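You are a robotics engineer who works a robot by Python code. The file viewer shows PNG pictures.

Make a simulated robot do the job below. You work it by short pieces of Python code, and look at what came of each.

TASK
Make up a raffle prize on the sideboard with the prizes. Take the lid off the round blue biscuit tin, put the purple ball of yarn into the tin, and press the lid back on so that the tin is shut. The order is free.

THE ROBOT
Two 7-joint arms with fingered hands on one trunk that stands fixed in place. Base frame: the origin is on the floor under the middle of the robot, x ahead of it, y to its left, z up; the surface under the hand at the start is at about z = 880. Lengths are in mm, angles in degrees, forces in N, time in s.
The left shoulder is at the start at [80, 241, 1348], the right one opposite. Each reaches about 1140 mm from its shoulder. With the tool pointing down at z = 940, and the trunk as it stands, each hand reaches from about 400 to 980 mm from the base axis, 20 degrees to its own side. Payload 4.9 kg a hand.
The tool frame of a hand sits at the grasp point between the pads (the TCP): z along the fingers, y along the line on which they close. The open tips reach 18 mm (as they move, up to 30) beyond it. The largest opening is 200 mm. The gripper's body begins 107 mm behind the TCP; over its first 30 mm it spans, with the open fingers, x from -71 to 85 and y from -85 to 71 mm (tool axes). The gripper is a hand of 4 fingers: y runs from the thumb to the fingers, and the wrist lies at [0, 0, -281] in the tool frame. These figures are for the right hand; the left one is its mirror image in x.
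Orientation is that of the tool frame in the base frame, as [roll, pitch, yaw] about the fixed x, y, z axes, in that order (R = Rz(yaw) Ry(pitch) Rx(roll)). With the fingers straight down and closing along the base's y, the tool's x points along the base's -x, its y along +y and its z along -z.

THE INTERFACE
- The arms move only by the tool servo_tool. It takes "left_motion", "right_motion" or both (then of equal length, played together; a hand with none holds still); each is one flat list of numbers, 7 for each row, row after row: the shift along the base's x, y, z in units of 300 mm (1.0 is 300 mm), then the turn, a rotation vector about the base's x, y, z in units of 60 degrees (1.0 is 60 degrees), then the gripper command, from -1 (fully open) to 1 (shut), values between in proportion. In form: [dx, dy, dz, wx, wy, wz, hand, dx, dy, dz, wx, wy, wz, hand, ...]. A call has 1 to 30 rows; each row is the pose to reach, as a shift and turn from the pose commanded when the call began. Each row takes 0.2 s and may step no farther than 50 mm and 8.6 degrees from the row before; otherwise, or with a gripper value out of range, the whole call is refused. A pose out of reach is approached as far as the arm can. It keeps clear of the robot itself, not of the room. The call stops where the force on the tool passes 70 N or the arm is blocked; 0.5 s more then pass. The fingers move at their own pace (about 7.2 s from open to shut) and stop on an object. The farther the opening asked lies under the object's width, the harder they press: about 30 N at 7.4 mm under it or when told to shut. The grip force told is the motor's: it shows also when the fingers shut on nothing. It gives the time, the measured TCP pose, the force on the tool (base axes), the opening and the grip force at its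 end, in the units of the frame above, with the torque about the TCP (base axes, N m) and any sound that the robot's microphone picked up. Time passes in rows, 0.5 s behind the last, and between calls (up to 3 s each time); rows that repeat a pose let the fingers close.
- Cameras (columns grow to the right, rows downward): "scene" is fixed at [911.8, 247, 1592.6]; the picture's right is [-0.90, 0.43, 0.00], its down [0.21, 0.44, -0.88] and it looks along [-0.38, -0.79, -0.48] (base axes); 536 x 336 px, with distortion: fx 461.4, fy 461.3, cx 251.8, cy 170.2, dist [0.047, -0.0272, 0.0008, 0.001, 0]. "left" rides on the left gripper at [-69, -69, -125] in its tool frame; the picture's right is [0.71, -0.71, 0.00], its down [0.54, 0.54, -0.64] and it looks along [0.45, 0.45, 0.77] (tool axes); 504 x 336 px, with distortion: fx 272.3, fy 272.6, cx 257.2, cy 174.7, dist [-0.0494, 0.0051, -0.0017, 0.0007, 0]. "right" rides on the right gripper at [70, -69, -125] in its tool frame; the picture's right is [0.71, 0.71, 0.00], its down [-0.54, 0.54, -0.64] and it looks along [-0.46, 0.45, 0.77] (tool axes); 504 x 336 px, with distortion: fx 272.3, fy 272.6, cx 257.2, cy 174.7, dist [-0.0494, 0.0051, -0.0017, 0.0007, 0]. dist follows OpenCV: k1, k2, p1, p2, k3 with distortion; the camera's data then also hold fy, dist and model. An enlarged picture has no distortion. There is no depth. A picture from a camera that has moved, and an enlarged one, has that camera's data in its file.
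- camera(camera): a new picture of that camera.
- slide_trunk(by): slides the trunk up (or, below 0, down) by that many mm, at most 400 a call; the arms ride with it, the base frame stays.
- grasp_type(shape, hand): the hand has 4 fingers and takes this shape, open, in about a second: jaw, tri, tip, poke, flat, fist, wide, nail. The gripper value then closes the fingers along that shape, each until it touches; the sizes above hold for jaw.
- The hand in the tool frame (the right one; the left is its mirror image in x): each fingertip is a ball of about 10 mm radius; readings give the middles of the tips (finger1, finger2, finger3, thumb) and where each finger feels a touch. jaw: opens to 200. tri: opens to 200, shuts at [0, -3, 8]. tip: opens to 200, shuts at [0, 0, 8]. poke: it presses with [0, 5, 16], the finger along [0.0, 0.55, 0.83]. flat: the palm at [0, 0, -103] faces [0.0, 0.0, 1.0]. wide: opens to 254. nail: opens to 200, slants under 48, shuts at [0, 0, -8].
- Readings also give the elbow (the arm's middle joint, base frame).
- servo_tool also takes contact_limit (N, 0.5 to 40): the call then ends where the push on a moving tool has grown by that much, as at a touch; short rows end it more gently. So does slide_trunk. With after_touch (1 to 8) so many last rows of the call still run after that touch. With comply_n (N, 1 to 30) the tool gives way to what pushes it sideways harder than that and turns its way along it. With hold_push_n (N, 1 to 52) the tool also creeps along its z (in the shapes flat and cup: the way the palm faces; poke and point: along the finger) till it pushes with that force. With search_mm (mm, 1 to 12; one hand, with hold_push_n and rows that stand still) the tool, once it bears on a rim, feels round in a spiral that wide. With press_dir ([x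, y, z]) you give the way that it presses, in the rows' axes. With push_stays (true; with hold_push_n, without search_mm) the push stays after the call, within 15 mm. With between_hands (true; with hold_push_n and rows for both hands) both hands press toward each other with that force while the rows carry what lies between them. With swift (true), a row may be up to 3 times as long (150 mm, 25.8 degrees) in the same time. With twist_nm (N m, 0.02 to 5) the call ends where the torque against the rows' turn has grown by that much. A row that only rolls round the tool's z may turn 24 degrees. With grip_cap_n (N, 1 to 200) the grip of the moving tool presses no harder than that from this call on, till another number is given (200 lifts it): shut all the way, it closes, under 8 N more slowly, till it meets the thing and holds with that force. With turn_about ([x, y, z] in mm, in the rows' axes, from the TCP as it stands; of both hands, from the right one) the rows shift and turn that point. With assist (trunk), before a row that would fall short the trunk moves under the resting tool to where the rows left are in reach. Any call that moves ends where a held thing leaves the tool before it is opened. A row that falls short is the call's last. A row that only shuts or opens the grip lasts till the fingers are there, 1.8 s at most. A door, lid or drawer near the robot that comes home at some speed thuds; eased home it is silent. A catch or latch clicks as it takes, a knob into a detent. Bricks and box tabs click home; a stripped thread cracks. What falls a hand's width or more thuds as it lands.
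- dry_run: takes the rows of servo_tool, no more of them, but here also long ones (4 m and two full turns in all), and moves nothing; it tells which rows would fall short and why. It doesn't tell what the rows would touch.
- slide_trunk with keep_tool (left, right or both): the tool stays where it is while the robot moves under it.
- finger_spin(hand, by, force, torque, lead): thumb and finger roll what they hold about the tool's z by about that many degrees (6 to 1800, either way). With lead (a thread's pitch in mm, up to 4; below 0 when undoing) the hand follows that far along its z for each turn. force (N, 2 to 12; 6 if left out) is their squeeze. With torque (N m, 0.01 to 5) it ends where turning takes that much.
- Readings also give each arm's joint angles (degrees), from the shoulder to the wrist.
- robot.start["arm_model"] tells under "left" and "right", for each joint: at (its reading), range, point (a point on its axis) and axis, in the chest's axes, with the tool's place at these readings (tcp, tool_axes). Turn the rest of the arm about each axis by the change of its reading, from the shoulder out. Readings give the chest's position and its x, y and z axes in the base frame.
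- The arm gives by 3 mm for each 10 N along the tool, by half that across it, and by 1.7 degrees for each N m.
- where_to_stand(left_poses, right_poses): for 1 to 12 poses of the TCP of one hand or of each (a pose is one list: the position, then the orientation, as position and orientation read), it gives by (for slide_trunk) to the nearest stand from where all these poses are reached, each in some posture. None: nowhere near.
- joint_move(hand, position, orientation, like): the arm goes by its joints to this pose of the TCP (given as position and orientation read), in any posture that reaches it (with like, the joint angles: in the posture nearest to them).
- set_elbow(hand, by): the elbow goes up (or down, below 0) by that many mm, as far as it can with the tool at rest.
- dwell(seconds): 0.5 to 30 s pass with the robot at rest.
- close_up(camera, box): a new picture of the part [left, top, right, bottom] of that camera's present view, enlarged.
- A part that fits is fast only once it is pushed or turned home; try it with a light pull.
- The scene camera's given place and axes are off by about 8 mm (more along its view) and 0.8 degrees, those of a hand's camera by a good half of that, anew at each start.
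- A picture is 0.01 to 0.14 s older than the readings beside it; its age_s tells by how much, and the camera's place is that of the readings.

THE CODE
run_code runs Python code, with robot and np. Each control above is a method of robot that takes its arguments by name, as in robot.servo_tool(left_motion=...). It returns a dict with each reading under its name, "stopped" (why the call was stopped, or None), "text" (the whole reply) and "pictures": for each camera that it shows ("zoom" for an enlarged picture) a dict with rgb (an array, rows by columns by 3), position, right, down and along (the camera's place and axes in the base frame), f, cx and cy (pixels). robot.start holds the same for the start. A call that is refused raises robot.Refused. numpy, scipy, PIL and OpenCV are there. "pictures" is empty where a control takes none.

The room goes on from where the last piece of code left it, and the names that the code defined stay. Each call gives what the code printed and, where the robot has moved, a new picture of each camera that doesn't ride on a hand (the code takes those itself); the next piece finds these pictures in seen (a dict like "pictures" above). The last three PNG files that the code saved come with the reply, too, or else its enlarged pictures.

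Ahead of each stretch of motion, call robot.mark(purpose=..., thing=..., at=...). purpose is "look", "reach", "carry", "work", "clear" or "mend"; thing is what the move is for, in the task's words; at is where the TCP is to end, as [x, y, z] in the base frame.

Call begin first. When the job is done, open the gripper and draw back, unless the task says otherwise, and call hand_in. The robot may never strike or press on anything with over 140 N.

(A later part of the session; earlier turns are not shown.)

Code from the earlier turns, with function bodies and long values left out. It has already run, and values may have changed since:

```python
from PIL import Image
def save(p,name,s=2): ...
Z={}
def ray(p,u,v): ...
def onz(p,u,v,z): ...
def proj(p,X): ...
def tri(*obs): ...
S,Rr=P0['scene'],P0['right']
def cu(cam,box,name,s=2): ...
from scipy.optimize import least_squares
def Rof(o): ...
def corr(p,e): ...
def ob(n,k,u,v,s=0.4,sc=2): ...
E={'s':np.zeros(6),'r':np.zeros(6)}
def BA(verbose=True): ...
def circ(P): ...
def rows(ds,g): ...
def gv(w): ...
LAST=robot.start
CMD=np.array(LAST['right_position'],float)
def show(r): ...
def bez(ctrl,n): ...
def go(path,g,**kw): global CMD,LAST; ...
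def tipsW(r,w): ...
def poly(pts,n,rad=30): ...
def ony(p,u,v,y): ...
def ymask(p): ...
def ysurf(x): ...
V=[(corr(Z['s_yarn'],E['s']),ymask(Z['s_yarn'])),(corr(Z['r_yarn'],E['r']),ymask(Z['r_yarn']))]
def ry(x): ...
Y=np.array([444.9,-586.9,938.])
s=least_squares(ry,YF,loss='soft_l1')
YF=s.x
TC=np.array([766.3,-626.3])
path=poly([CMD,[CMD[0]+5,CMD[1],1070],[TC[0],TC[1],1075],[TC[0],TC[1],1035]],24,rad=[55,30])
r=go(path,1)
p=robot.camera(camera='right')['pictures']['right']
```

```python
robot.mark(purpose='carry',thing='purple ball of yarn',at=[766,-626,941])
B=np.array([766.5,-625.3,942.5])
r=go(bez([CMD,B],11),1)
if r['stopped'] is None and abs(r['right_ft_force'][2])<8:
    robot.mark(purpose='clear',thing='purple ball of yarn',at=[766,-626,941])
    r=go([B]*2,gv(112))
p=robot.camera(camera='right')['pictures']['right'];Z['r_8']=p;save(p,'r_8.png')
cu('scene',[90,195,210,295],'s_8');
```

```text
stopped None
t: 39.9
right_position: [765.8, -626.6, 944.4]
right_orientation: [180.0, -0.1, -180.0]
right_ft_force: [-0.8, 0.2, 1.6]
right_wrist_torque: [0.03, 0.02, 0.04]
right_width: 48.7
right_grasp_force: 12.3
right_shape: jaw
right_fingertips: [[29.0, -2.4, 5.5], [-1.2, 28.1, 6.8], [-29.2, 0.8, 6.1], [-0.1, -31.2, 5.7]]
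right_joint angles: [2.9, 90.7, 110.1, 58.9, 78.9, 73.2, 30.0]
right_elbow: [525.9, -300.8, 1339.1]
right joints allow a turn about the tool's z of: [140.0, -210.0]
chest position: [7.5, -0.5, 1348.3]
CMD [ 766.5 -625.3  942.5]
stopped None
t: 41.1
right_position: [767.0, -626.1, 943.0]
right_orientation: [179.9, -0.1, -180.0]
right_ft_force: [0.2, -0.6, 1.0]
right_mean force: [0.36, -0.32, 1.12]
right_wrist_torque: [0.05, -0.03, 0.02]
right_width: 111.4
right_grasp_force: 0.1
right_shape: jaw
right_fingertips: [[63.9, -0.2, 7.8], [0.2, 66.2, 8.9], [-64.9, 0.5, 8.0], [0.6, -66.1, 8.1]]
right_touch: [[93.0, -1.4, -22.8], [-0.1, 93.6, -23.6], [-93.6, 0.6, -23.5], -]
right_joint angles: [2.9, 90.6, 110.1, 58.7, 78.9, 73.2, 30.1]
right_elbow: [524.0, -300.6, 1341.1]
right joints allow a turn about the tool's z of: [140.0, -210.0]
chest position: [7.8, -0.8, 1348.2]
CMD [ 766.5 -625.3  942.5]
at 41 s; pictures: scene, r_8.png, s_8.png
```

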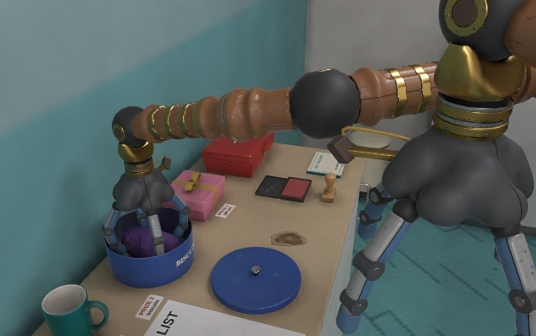

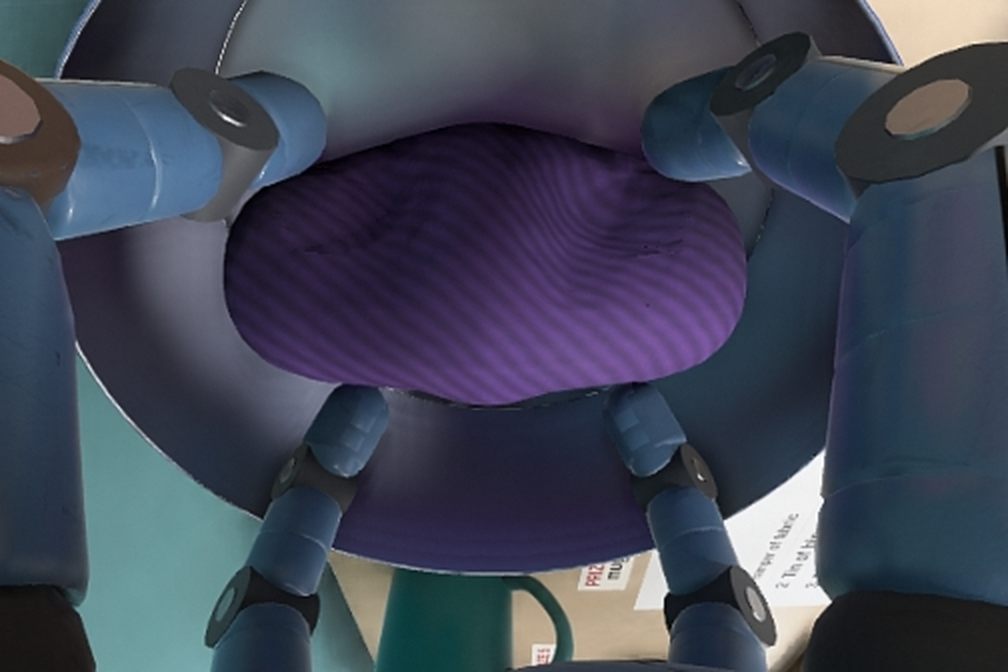

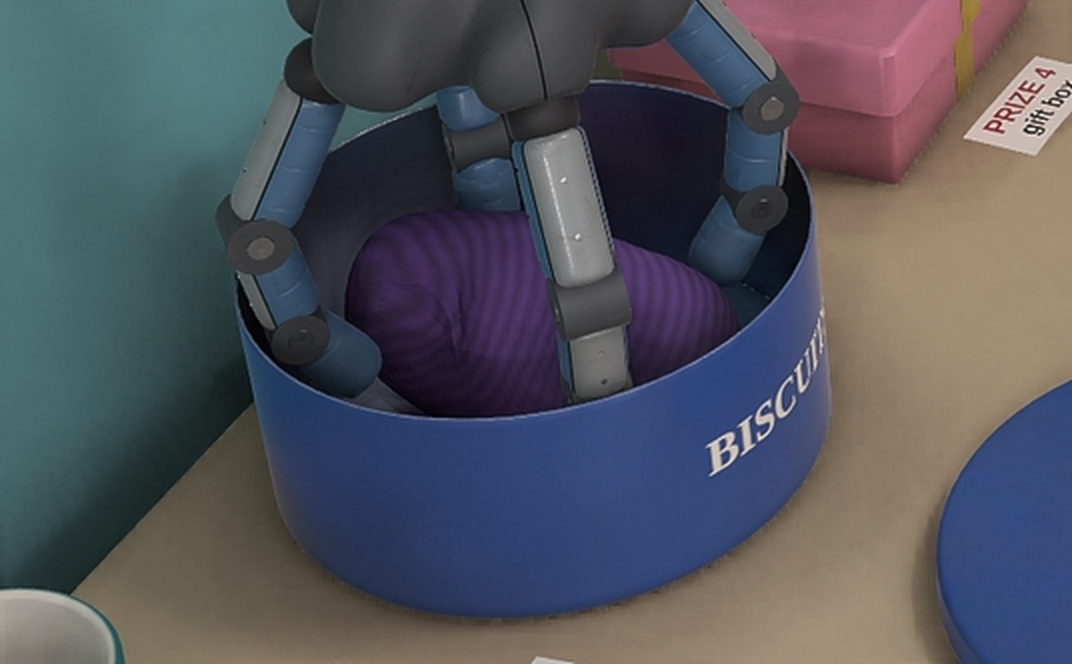

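```python
robot.mark(purpose='clear',thing='purple ball of yarn',at=[766,-626,1005])
K=np.array([581.0,-451.3,921.])
path=poly([CMD,[CMD[0],CMD[1],1035],[K[0],K[1],1020],K],28,rad=[32,40])
n=int(np.argmax(path[:,2]>1003))+1
print(path[:n+2])
robot.mark(purpose='reach',thing='lid of the round blue biscuit tin',at=[581,-451,918])
r=go(path,[gv(105)]*n+[gv(42)]*(len(path)-n))
cu('right',[167,90,347,210],'r_9z')
cu('scene',[90,195,210,295],'s_9')
print(proj(corr(Z['r_9z'],E['r']),tipsW(LAST,42))*2)
```

```text
[[ 766.5 -625.3  943.8]
 [ 766.5 -625.3  947.7]
 [ 766.5 -625.3  954.1]
 [ 766.5 -625.3  963.1]
 [ 766.5 -625.3  974.3]
 [ 766.5 -625.3  987.8]
 [ 766.5 -625.3 1003.3]
 [ 763.  -622.  1019.7]
 [ 751.7 -611.4 1029.9]]
stopped None
t: 47.6
right_position: [581.3, -453.3, 920.4]
right_orientation: [180.0, -0.1, -180.0]
right_ft_force: [0.7, -0.2, 0.0]
right_wrist_torque: [-0.02, -0.01, -0.02]
right_width: 40.9
right_grasp_force: 0.0
right_shape: jaw
right_fingertips: [[29.6, -0.7, 7.1], [-0.5, 29.9, 8.7], [-30.3, 0.6, 7.9], [-0.5, -31.4, 8.3]]
right_joint angles: [-22.4, 102.0, 119.5, 110.7, 88.6, 58.5, 5.2]
right_elbow: [500.2, -105.5, 1419.5]
right joints allow a turn about the tool's z of: [50.0, -180.0]
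chest position: [8.4, 0.7, 1347.9]
CMD [ 581.  -451.3  921. ]
[[662.4 150.1]
 [634.3 500.1]
 [246.3 500.7]
 [196.9 149.7]]
at 48 s; pictures: scene, r_9z.png, s_9.png
```

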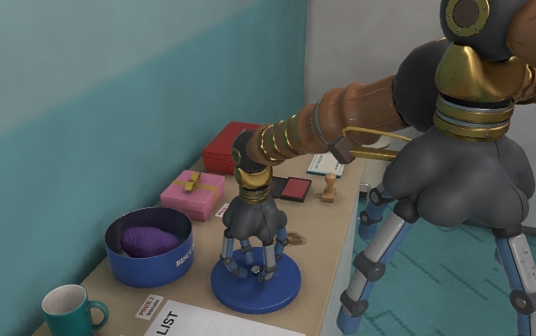

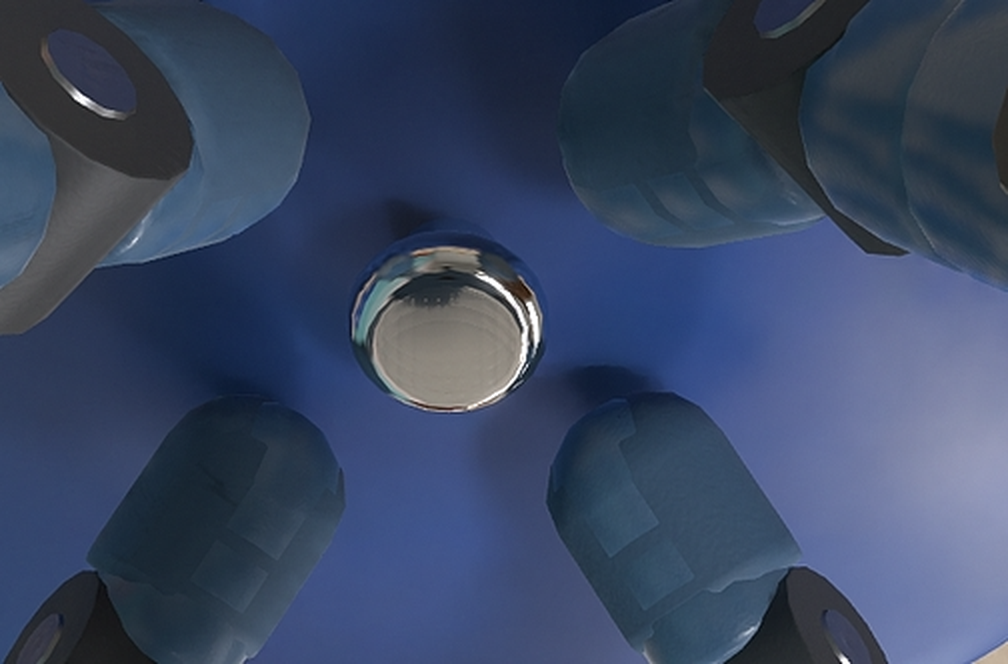

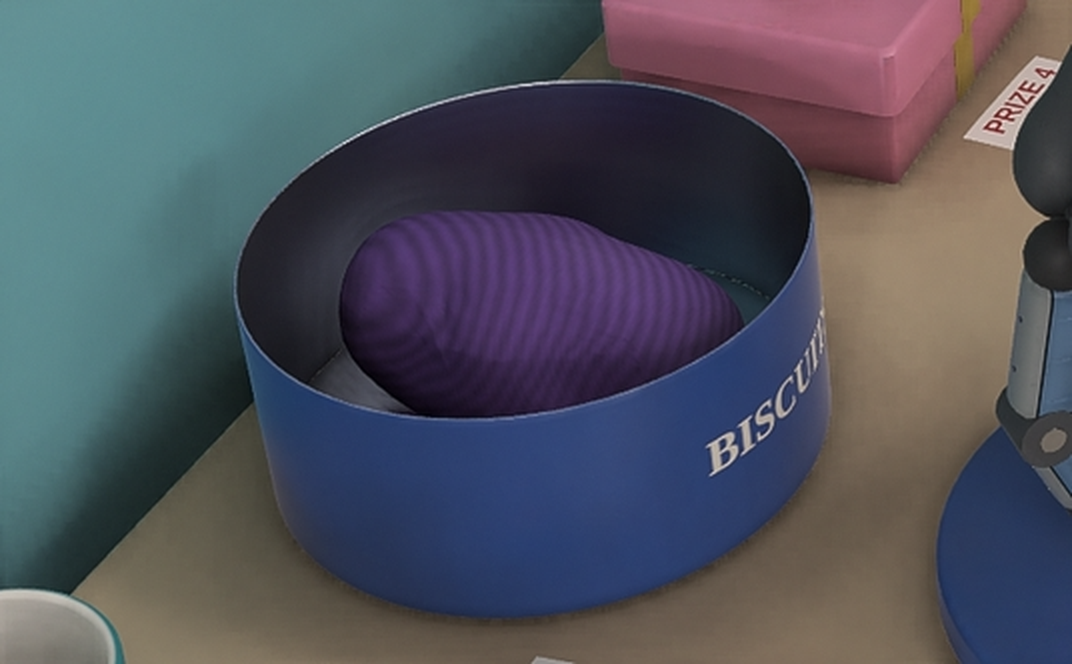

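```python
kn=onz(corr(Z['r_9z'],E['r']),449/2,346/2,914.6);print(kn)
d=kn-np.array(LAST['right_position']);d[2]=-2.4;print(d)
assert np.abs(d[:2]).max()<4
robot.mark(purpose='reach',thing='lid of the round blue biscuit tin',at=[581,-451,918])
G2=CMD+d
r=go([G2]*4,1,grip_cap_n=30)
Z['r_g2']=robot.camera(camera='right')['pictures']['right']
if r['right_grasp_force']>20 and 12<r['right_width']<24:
    robot.mark(purpose='carry',thing='lid of the round blue biscuit tin',at=[766,-626,1008])
    A=np.array([766,-625.5,1010.])
    r=go(poly([CMD,[CMD[0],CMD[1],1040],[A[0],A[1],1045],A],22,rad=[40,20]),1)
p=robot.camera(camera='right')['pictures']['right'];Z['r_10']=p;save(p,'r_10.png')
cu('scene',[90,195,210,295],'s_10');
```

```text
[ 579.6 -452.9  914.6]
[-1.7  0.4 -2.4]
stopped None
t: 48.9
right_position: [578.9, -451.4, 919.1]
right_orientation: [180.0, -0.1, -180.0]
right_ft_force: [0.4, -0.9, -0.1]
right_mean force: [0.98, 0.09, 1.37]
right_wrist_torque: [-0.04, 0.02, 0.01]
right_width: 15.9
right_grasp_force: 22.8
right_shape: jaw
right_fingertips: [[15.5, 0.4, 8.2], [0.0, 18.7, 8.4], [-20.2, -0.3, 9.0], [-0.2, -18.4, 8.2]]
right_touch: [[8.7, 0.2, 8.9], [-0.5, 10.9, 8.7], [-13.2, 0.1, 8.9], [-0.2, -10.5, 8.9]]
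right_joint angles: [-22.4, 101.9, 119.7, 111.1, 89.0, 58.3, 4.7]
right_elbow: [502.3, -104.2, 1420.1]
right joints allow a turn about the tool's z of: [160.0, -180.0]
chest position: [8.3, 0.7, 1347.9]
CMD [ 579.3 -450.9  918.6]
stopped None
t: 54.5
right_position: [765.8, -627.7, 1010.1]
right_orientation: [180.0, -0.1, -180.0]
right_ft_force: [-0.3, 0.1, -1.0]
right_wrist_torque: [-0.01, 0.05, 0.0]
right_width: 17.7
right_grasp_force: 30.6
right_shape: jaw
right_fingertips: [[15.0, 0.6, 7.1], [-0.4, 17.7, 7.3], [-18.8, 0.4, 7.4], [-0.6, -15.7, 7.3]]
right_touch: [[9.5, 0.5, 8.7], [0.4, 11.4, 8.2], [-12.1, -0.8, 7.3], [-0.2, -10.0, 7.8]]
right_joint angles: [2.2, 97.1, 110.9, 61.4, 73.5, 75.3, 29.8]
right_elbow: [527.2, -298.1, 1386.1]
right joints allow a turn about the tool's z of: [140.0, -210.0]
chest position: [8.2, -0.9, 1346.8]
CMD [ 766.  -625.5 1010. ]
at 55 s; pictures: scene, r_10.png, s_10.png
```

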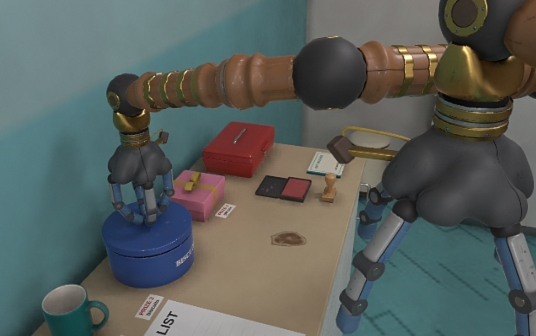

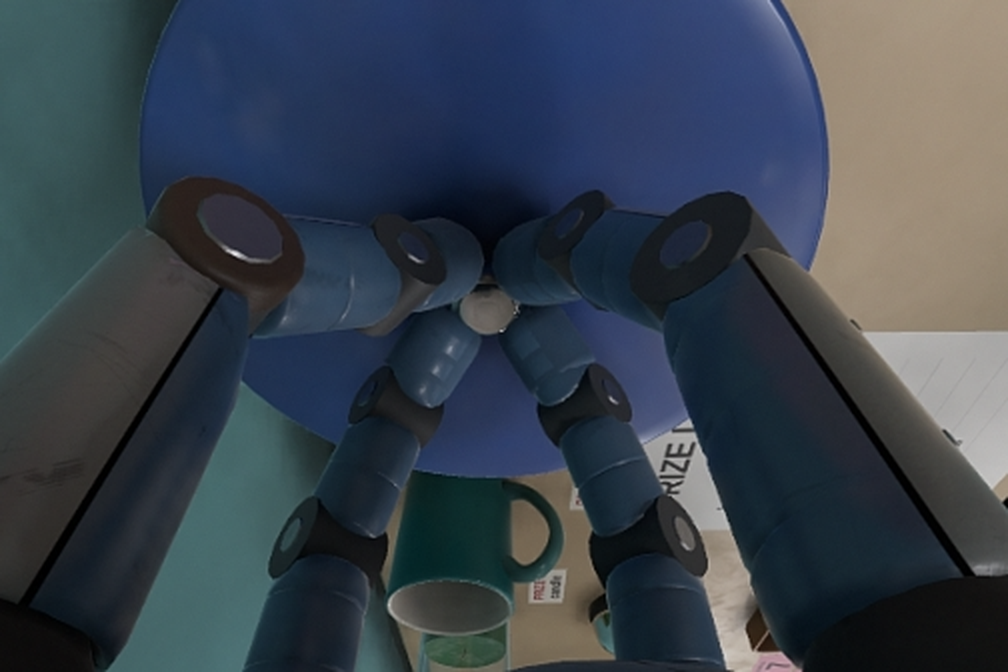

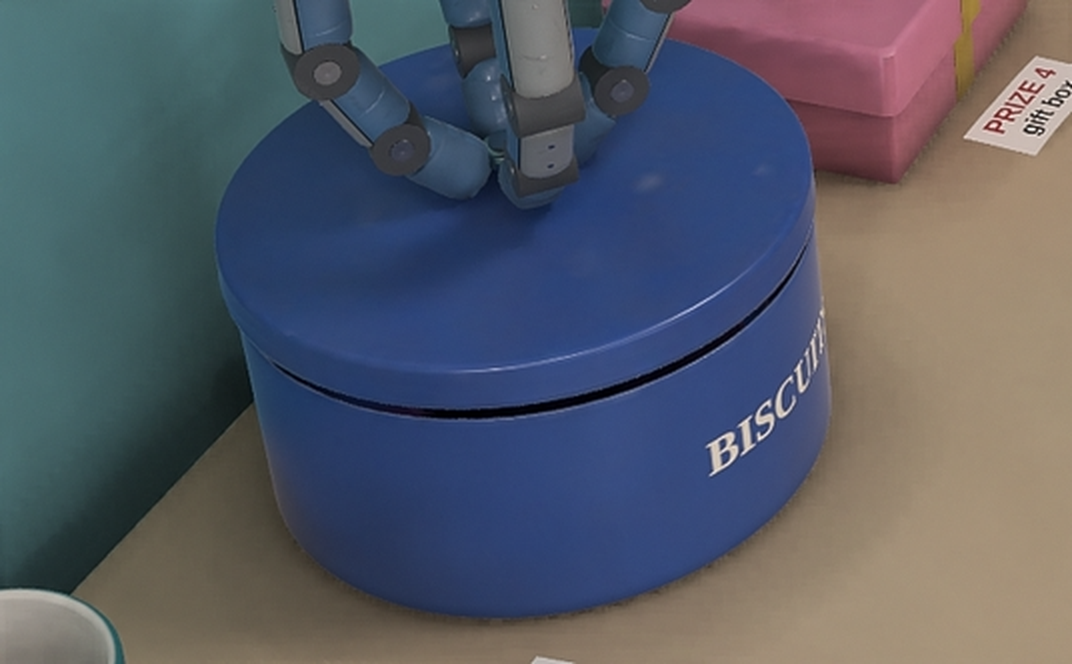

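```python
from scipy.ndimage import map_coordinates,gaussian_filter
def edgepts(p,c,r,angs,half=5):
    im=gaussian_filter(p['rgb'].astype(float),(0.7,0.7,0));out=[]
    for a in np.radians(angs):
        f=lambda a:proj(p,np.array(c)+[r*np.cos(a),r*np.sin(a),0])[0]
        q=f(a);t=f(a+.01)-f(a-.01);t/=np.linalg.norm(t);n=np.array([-t[1],t[0]])
        ss=np.arange(-half,half+.01,.2)
        pr=np.mean([[map_coordinates(im[...,k],[q[1]+ss*n[1]+j*t[1],q[0]+ss*n[0]+j*t[0]],order=3) for k in range(3)] for j in (-1.5,0,1.5)],0)
        g=np.linalg.norm(np.gradient(pr,axis=1),axis=0);out.append(q+ss[g.argmax()]*n)
    return np.array(out)
def fitc(key,c,r,angs,half=5,fixr=False):
    p=corr(Z[key],E[key[0]]);e=edgepts(p,c,r,angs,half);P=np.array([onz(p,u,v,c[2]) for u,v in e])[:,:2]
    s=least_squares(lambda x:np.r_[np.linalg.norm(P-x[:2],axis=1)-x[2],(x[2]-r)*(100 if fixr else 0)],[c[0],c[1],r],loss='cauchy',f_scale=.4)
    return s.x,round(float(np.median(abs(s.fun))),2)
angs=np.arange(-200,5,6)
print('orig',fitc('s_tin',[766.3,-626.5,965],99.5,angs))
angs2=[a for a in angs if not -112<a<-62]
print('g',fitc('s_g',[766.3,-626.5,965],99.5,angs2))
print('pop',fitc('s_3',[767,-626.5,973.1],99.5,angs2))
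print('now',fitc('s_10',[767,-626.5,965+21.2],99.5,angs2))
ra=[a for a in range(-180,180,6)]
print('rim0',fitc('s_open',[766.3,-626.5,964],97.5,ra,3));print('rim1',fitc('s_9',[766.3,-626.5,964],97.5,ra,3))
ha=list(range(-95,-50,4))+list(range(140,185,4))+list(range(32,60,4))+[-8,-4,0,4,8,82,86,90]
for k,dz in [('r_g',0),('r_3',8.1),('r_10',21.2)]: print(k,fitc(k,[766.5,-626.5,967+dz],99.5,ha,5))
```

```text
orig (array([ 766. , -628.1,   99.9]), 0.13)
g (array([ 765.9, -628.1,   99.9]), 0.14)
pop (array([ 766.9, -628.1,  100. ]), 0.23)
now (array([ 767.3, -625.5,  100. ]), 0.38)
rim0 (array([ 766.3, -627.6,   96.8]), 0.35)
rim1 (array([ 765.6, -627.7,   96.8]), 0.33)
r_g (array([ 765.9, -625.7,   99. ]), 0.2)
r_3 (array([ 767.9, -627.3,   99.3]), 0.25)
r_10 (array([ 766.8, -627.9,   99. ]), 0.37)
at 55 s; pictures: none, as the robot has not moved
```

```python
def getE(key,c,r,angs,half=4):
    p=corr(Z[key],E[key[0]]);return p,edgepts(p,c,r,angs,half)
def cres(p,e,c,tilt,r):
    n=Rof([tilt[0],tilt[1],0])[:,2];out=[]
    for u,v in e:
        o,d=ray(p,u,v);X=o+d*((c-o)@n)/(d@n);out.append(np.linalg.norm(X-c)-r)
    return np.array(out)
cs=np.array([765.9,-628.1,965]);ch=np.array([765.9,-625.7,967])
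def joint(sk,hk,d0s,d0h):
    a=getE(sk,cs+d0s,99.9,angs2);b=getE(hk,ch+d0h,99,ha)
    f=lambda x:np.r_[cres(*a,cs+x[:3],x[3:5],99.9),cres(*b,ch+x[:3]+x[5:8],x[3:5],99.0),x[5:8]*0.25]
    s=least_squares(f,np.r_[d0s,0,0,0,0,0],loss='cauchy',f_scale=.3)
    with np.printoptions(precision=2): print(sk,s.x,np.median(abs(s.fun)))
    return s.x
joint('s_g','r_g',[0,0,0],[0,0,0]);joint('s_3','r_3',[1,0,8.1],[2,-1.6,8.1]);J=joint('s_10','r_10',[1.4,2.6,21.2],[.9,-2.2,21.2])
cu('scene',[96,225,150,270],'s_10a');cu('scene',[150,220,210,270],'s_10b');
```

```text
s_g [-0.04 -0.26 -0.21 -0.05  0.01  0.14  0.37  0.18] 0.13756121003196142
s_3 [ 0.58 -0.21  8.1   0.11 -0.49  0.55 -1.82  0.18] 0.12694345298208987
s_10 [ 0.06 -0.71 19.57 -0.09 -0.72  0.07 -1.66  1.28] 0.16628777169908915
at 55 s; pictures: s_10a.png, s_10b.png
```

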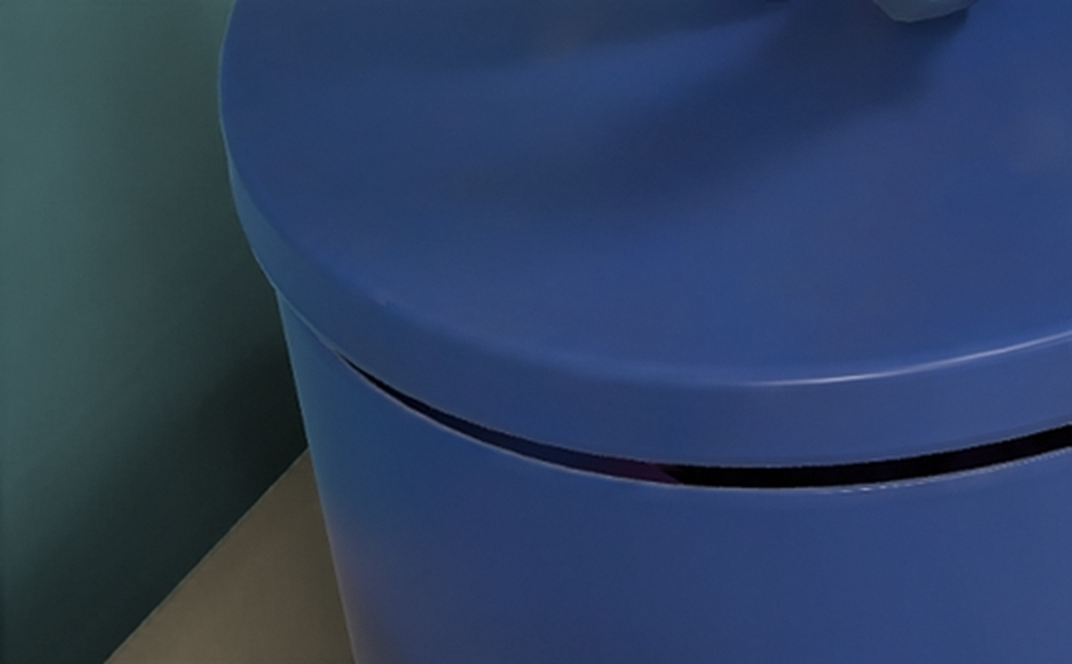

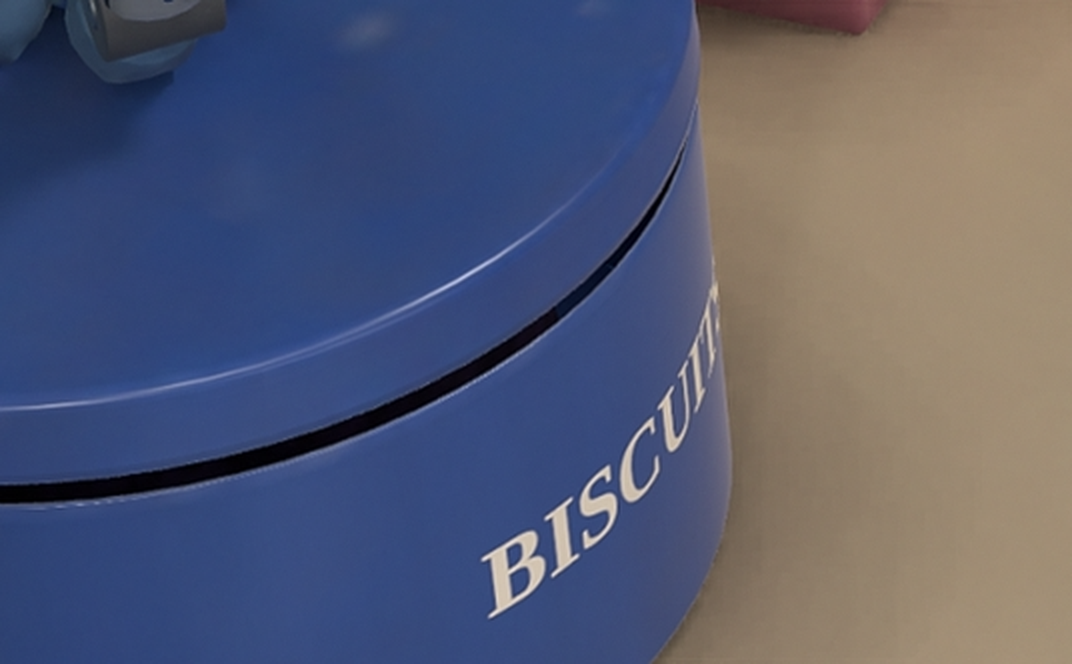

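```python
robot.mark(purpose='work',thing='lid of the round blue biscuit tin',at=[765,-627,988])
c0=CMD+[-1,0.7,0]
r=go([c0-[0,0,z] for z in np.arange(1,29,2.5)],1,contact_limit=12)
p=robot.camera(camera='right')['pictures']['right'];Z['r_11']=p
cu('scene',[90,195,210,295],'s_11');
joint('s_11','r_11',[-.7,0,LAST['right_position'][2]-989],[-.7,0,LAST['right_position'][2]-989])
```

```text
stopped stopped in row 12 (right hand): the force on the tool changed by as much as was asked; the commanded pose now lies on the row's line, as far along as the tool got
t: 57.5
right_position: [764.0, -626.1, 988.7]
right_orientation: [179.9, -0.1, -180.0]
right_ft_force: [-0.7, 0.9, 2.5]
right_wrist_torque: [0.04, 0.05, -0.06]
right_width: 18.3
right_grasp_force: 30.1
right_shape: jaw
right_fingertips: [[15.0, 0.6, 7.1], [-0.4, 17.7, 7.3], [-18.8, 0.4, 7.4], [-0.5, -16.1, 5.5]]
right_touch: [[8.8, 0.3, 8.0], [0.1, 10.9, 8.0], [-11.0, 1.0, 8.4], [0.0, -9.7, 8.7]]
right_joint angles: [2.5, 95.6, 111.5, 61.0, 74.4, 74.2, 29.8]
right_elbow: [521.2, -297.5, 1375.1]
right joints allow a turn about the tool's z of: [140.0, -210.0]
chest position: [7.7, -0.5, 1346.7]
heard: snap
stopped in row 12 (right hand): the force on the tool changed by as much as was asked; the commanded pose now lies on the row's line, as far along as the tool got
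CMD [ 764.  -626.1  988.7]
s_11 [-0.44  0.24  0.01 -0.05  0.05  0.67 -0.46  0.91] 0.145073461907117
at 58 s; pictures: scene, s_11.png
```

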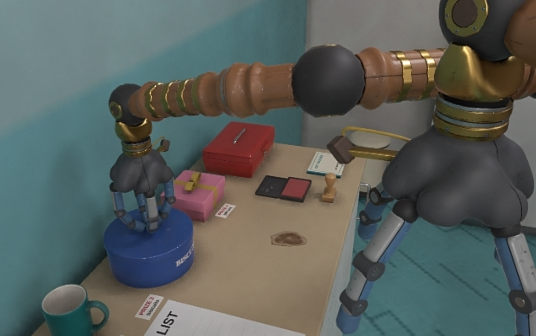

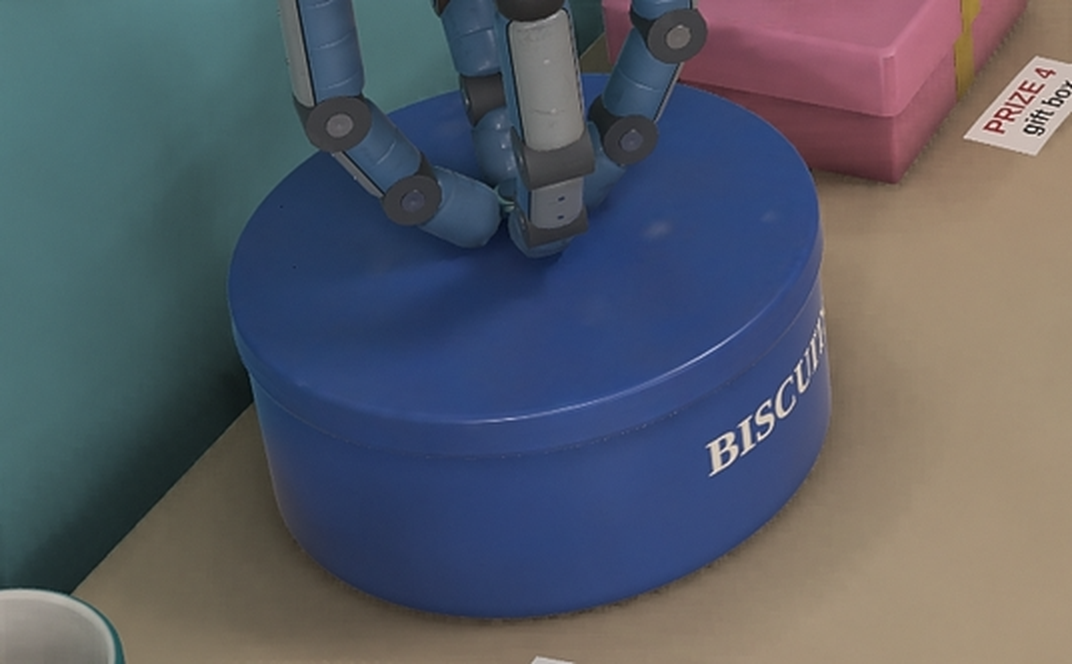

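```python
robot.mark(purpose='clear',thing='lid of the round blue biscuit tin',at=[700,-575,1130])
r=go([CMD+[0,0,0.3]]*2,gv(44))
if r['right_width']>36:
    r=go(bez([CMD,CMD+[0,0,90],[700,-575,1130]],12),gv(120))
cu('scene',[90,195,210,295],'s_12')
print('orig',fitc('s_tin',[766.3,-626.5,965],99.5,angs));print('end',fitc('s_12',[766.3,-626.5,965],99.5,angs))
pe=robot.camera(camera='scene')['pictures']['scene']
Image.fromarray(np.vstack([np.hstack([S['rgb'],pe['rgb']]),np.hstack([Z['s_tin']['rgb'],Z['s_12']['rgb']])])).save('cmp.png')
```

```text
stopped None
t: 59.4
right_position: [763.6, -626.4, 988.7]
right_orientation: [180.0, -0.1, -180.0]
right_ft_force: [0.8, -0.1, 1.3]
right_wrist_torque: [-0.01, 0.0, 0.0]
right_width: 44.8
right_grasp_force: 0.0
right_shape: jaw
right_fingertips: [[30.9, 0.0, 8.1], [0.1, 32.7, 8.7], [-31.0, 0.2, 8.5], [-0.3, -32.2, 8.4]]
right_touch: [-, -, [-30.0, 0.3, 19.2], [-1.8, -34.1, 18.4]]
right_joint angles: [2.4, 95.7, 111.5, 61.2, 74.4, 74.1, 29.7]
right_elbow: [525.7, -299.4, 1377.3]
right joints allow a turn about the tool's z of: [140.0, -210.0]
chest position: [7.9, -0.7, 1346.8]
CMD [ 764.  -626.1  989. ]
stopped None
t: 62.2
right_position: [701.8, -574.0, 1131.0]
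right_orientation: [180.0, 0.0, -180.0]
right_ft_force: [0.6, 0.2, 0.0]
right_wrist_torque: [-0.04, -0.01, -0.01]
right_width: 119.9
right_grasp_force: 0.0
right_shape: jaw
right_fingertips: [[70.1, 0.0, 7.7], [0.2, 70.4, 7.9], [-70.7, 0.4, 8.2], [0.4, -70.0, 8.3]]
right_joint angles: [-9.7, 108.8, 104.5, 82.6, 69.3, 78.7, 21.5]
right_elbow: [505.8, -208.9, 1480.4]
right joints allow a turn about the tool's z of: [150.0, -200.0]
chest position: [7.1, -0.5, 1346.8]
CMD [ 700. -575. 1130.]
orig (array([ 766. , -628.1,   99.9]), 0.13)
end (array([ 765.4, -628.1,   99.9]), 0.11)
at 62 s; pictures: scene, s_12.png, cmp.png
```

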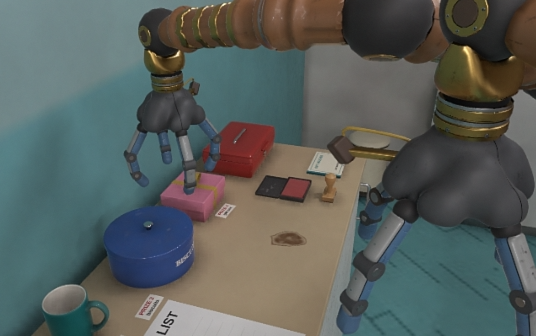

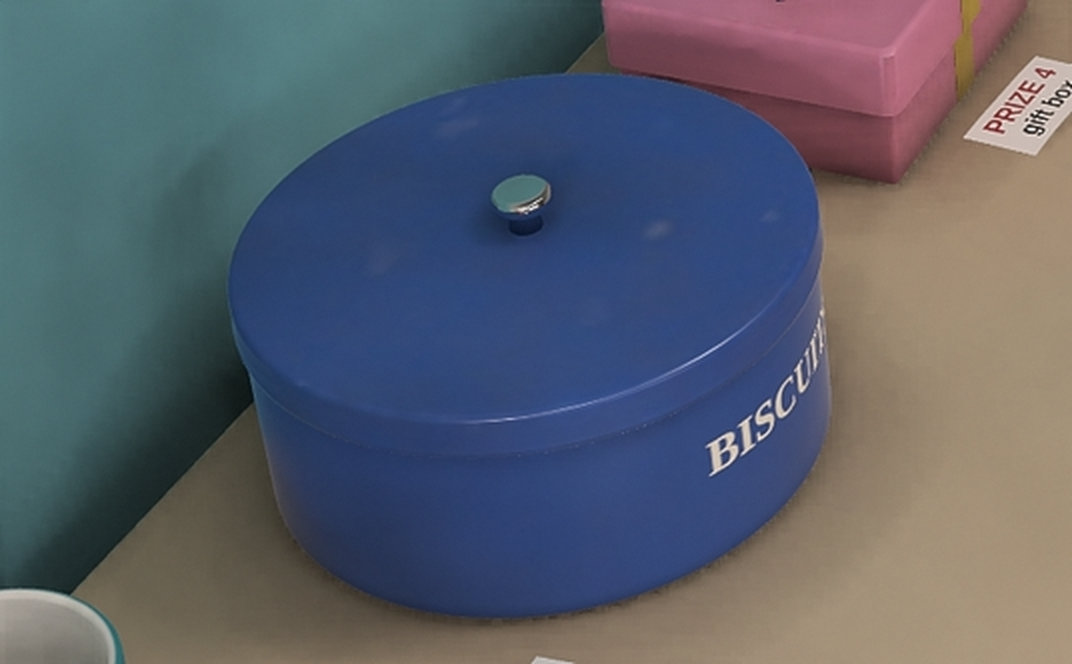

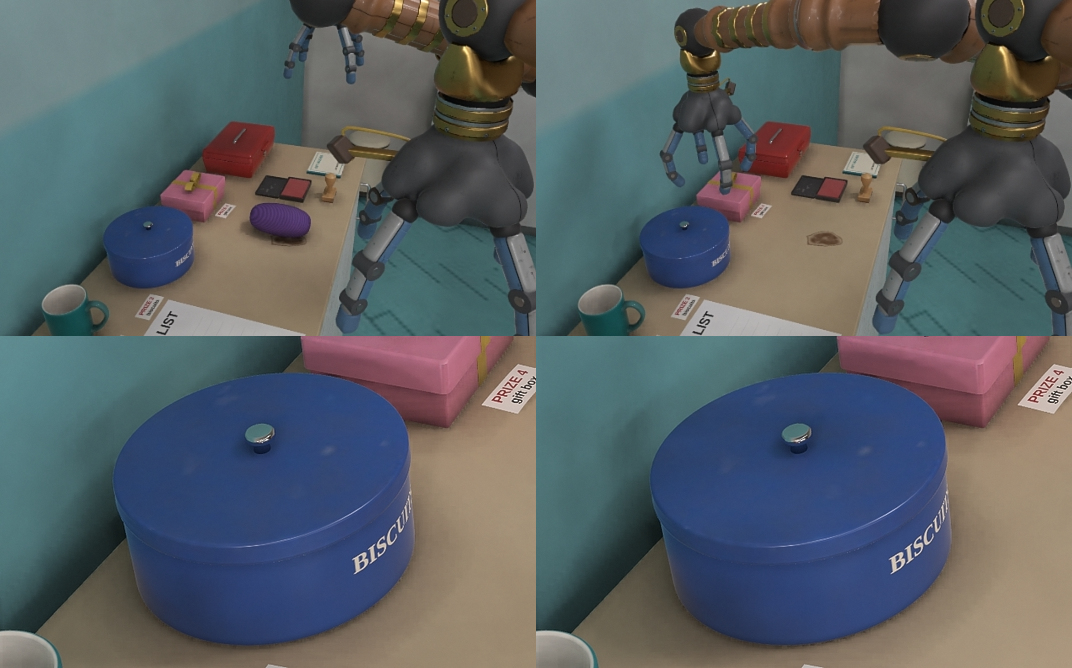

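Request:
hand_in()

```text
Handed in.
```

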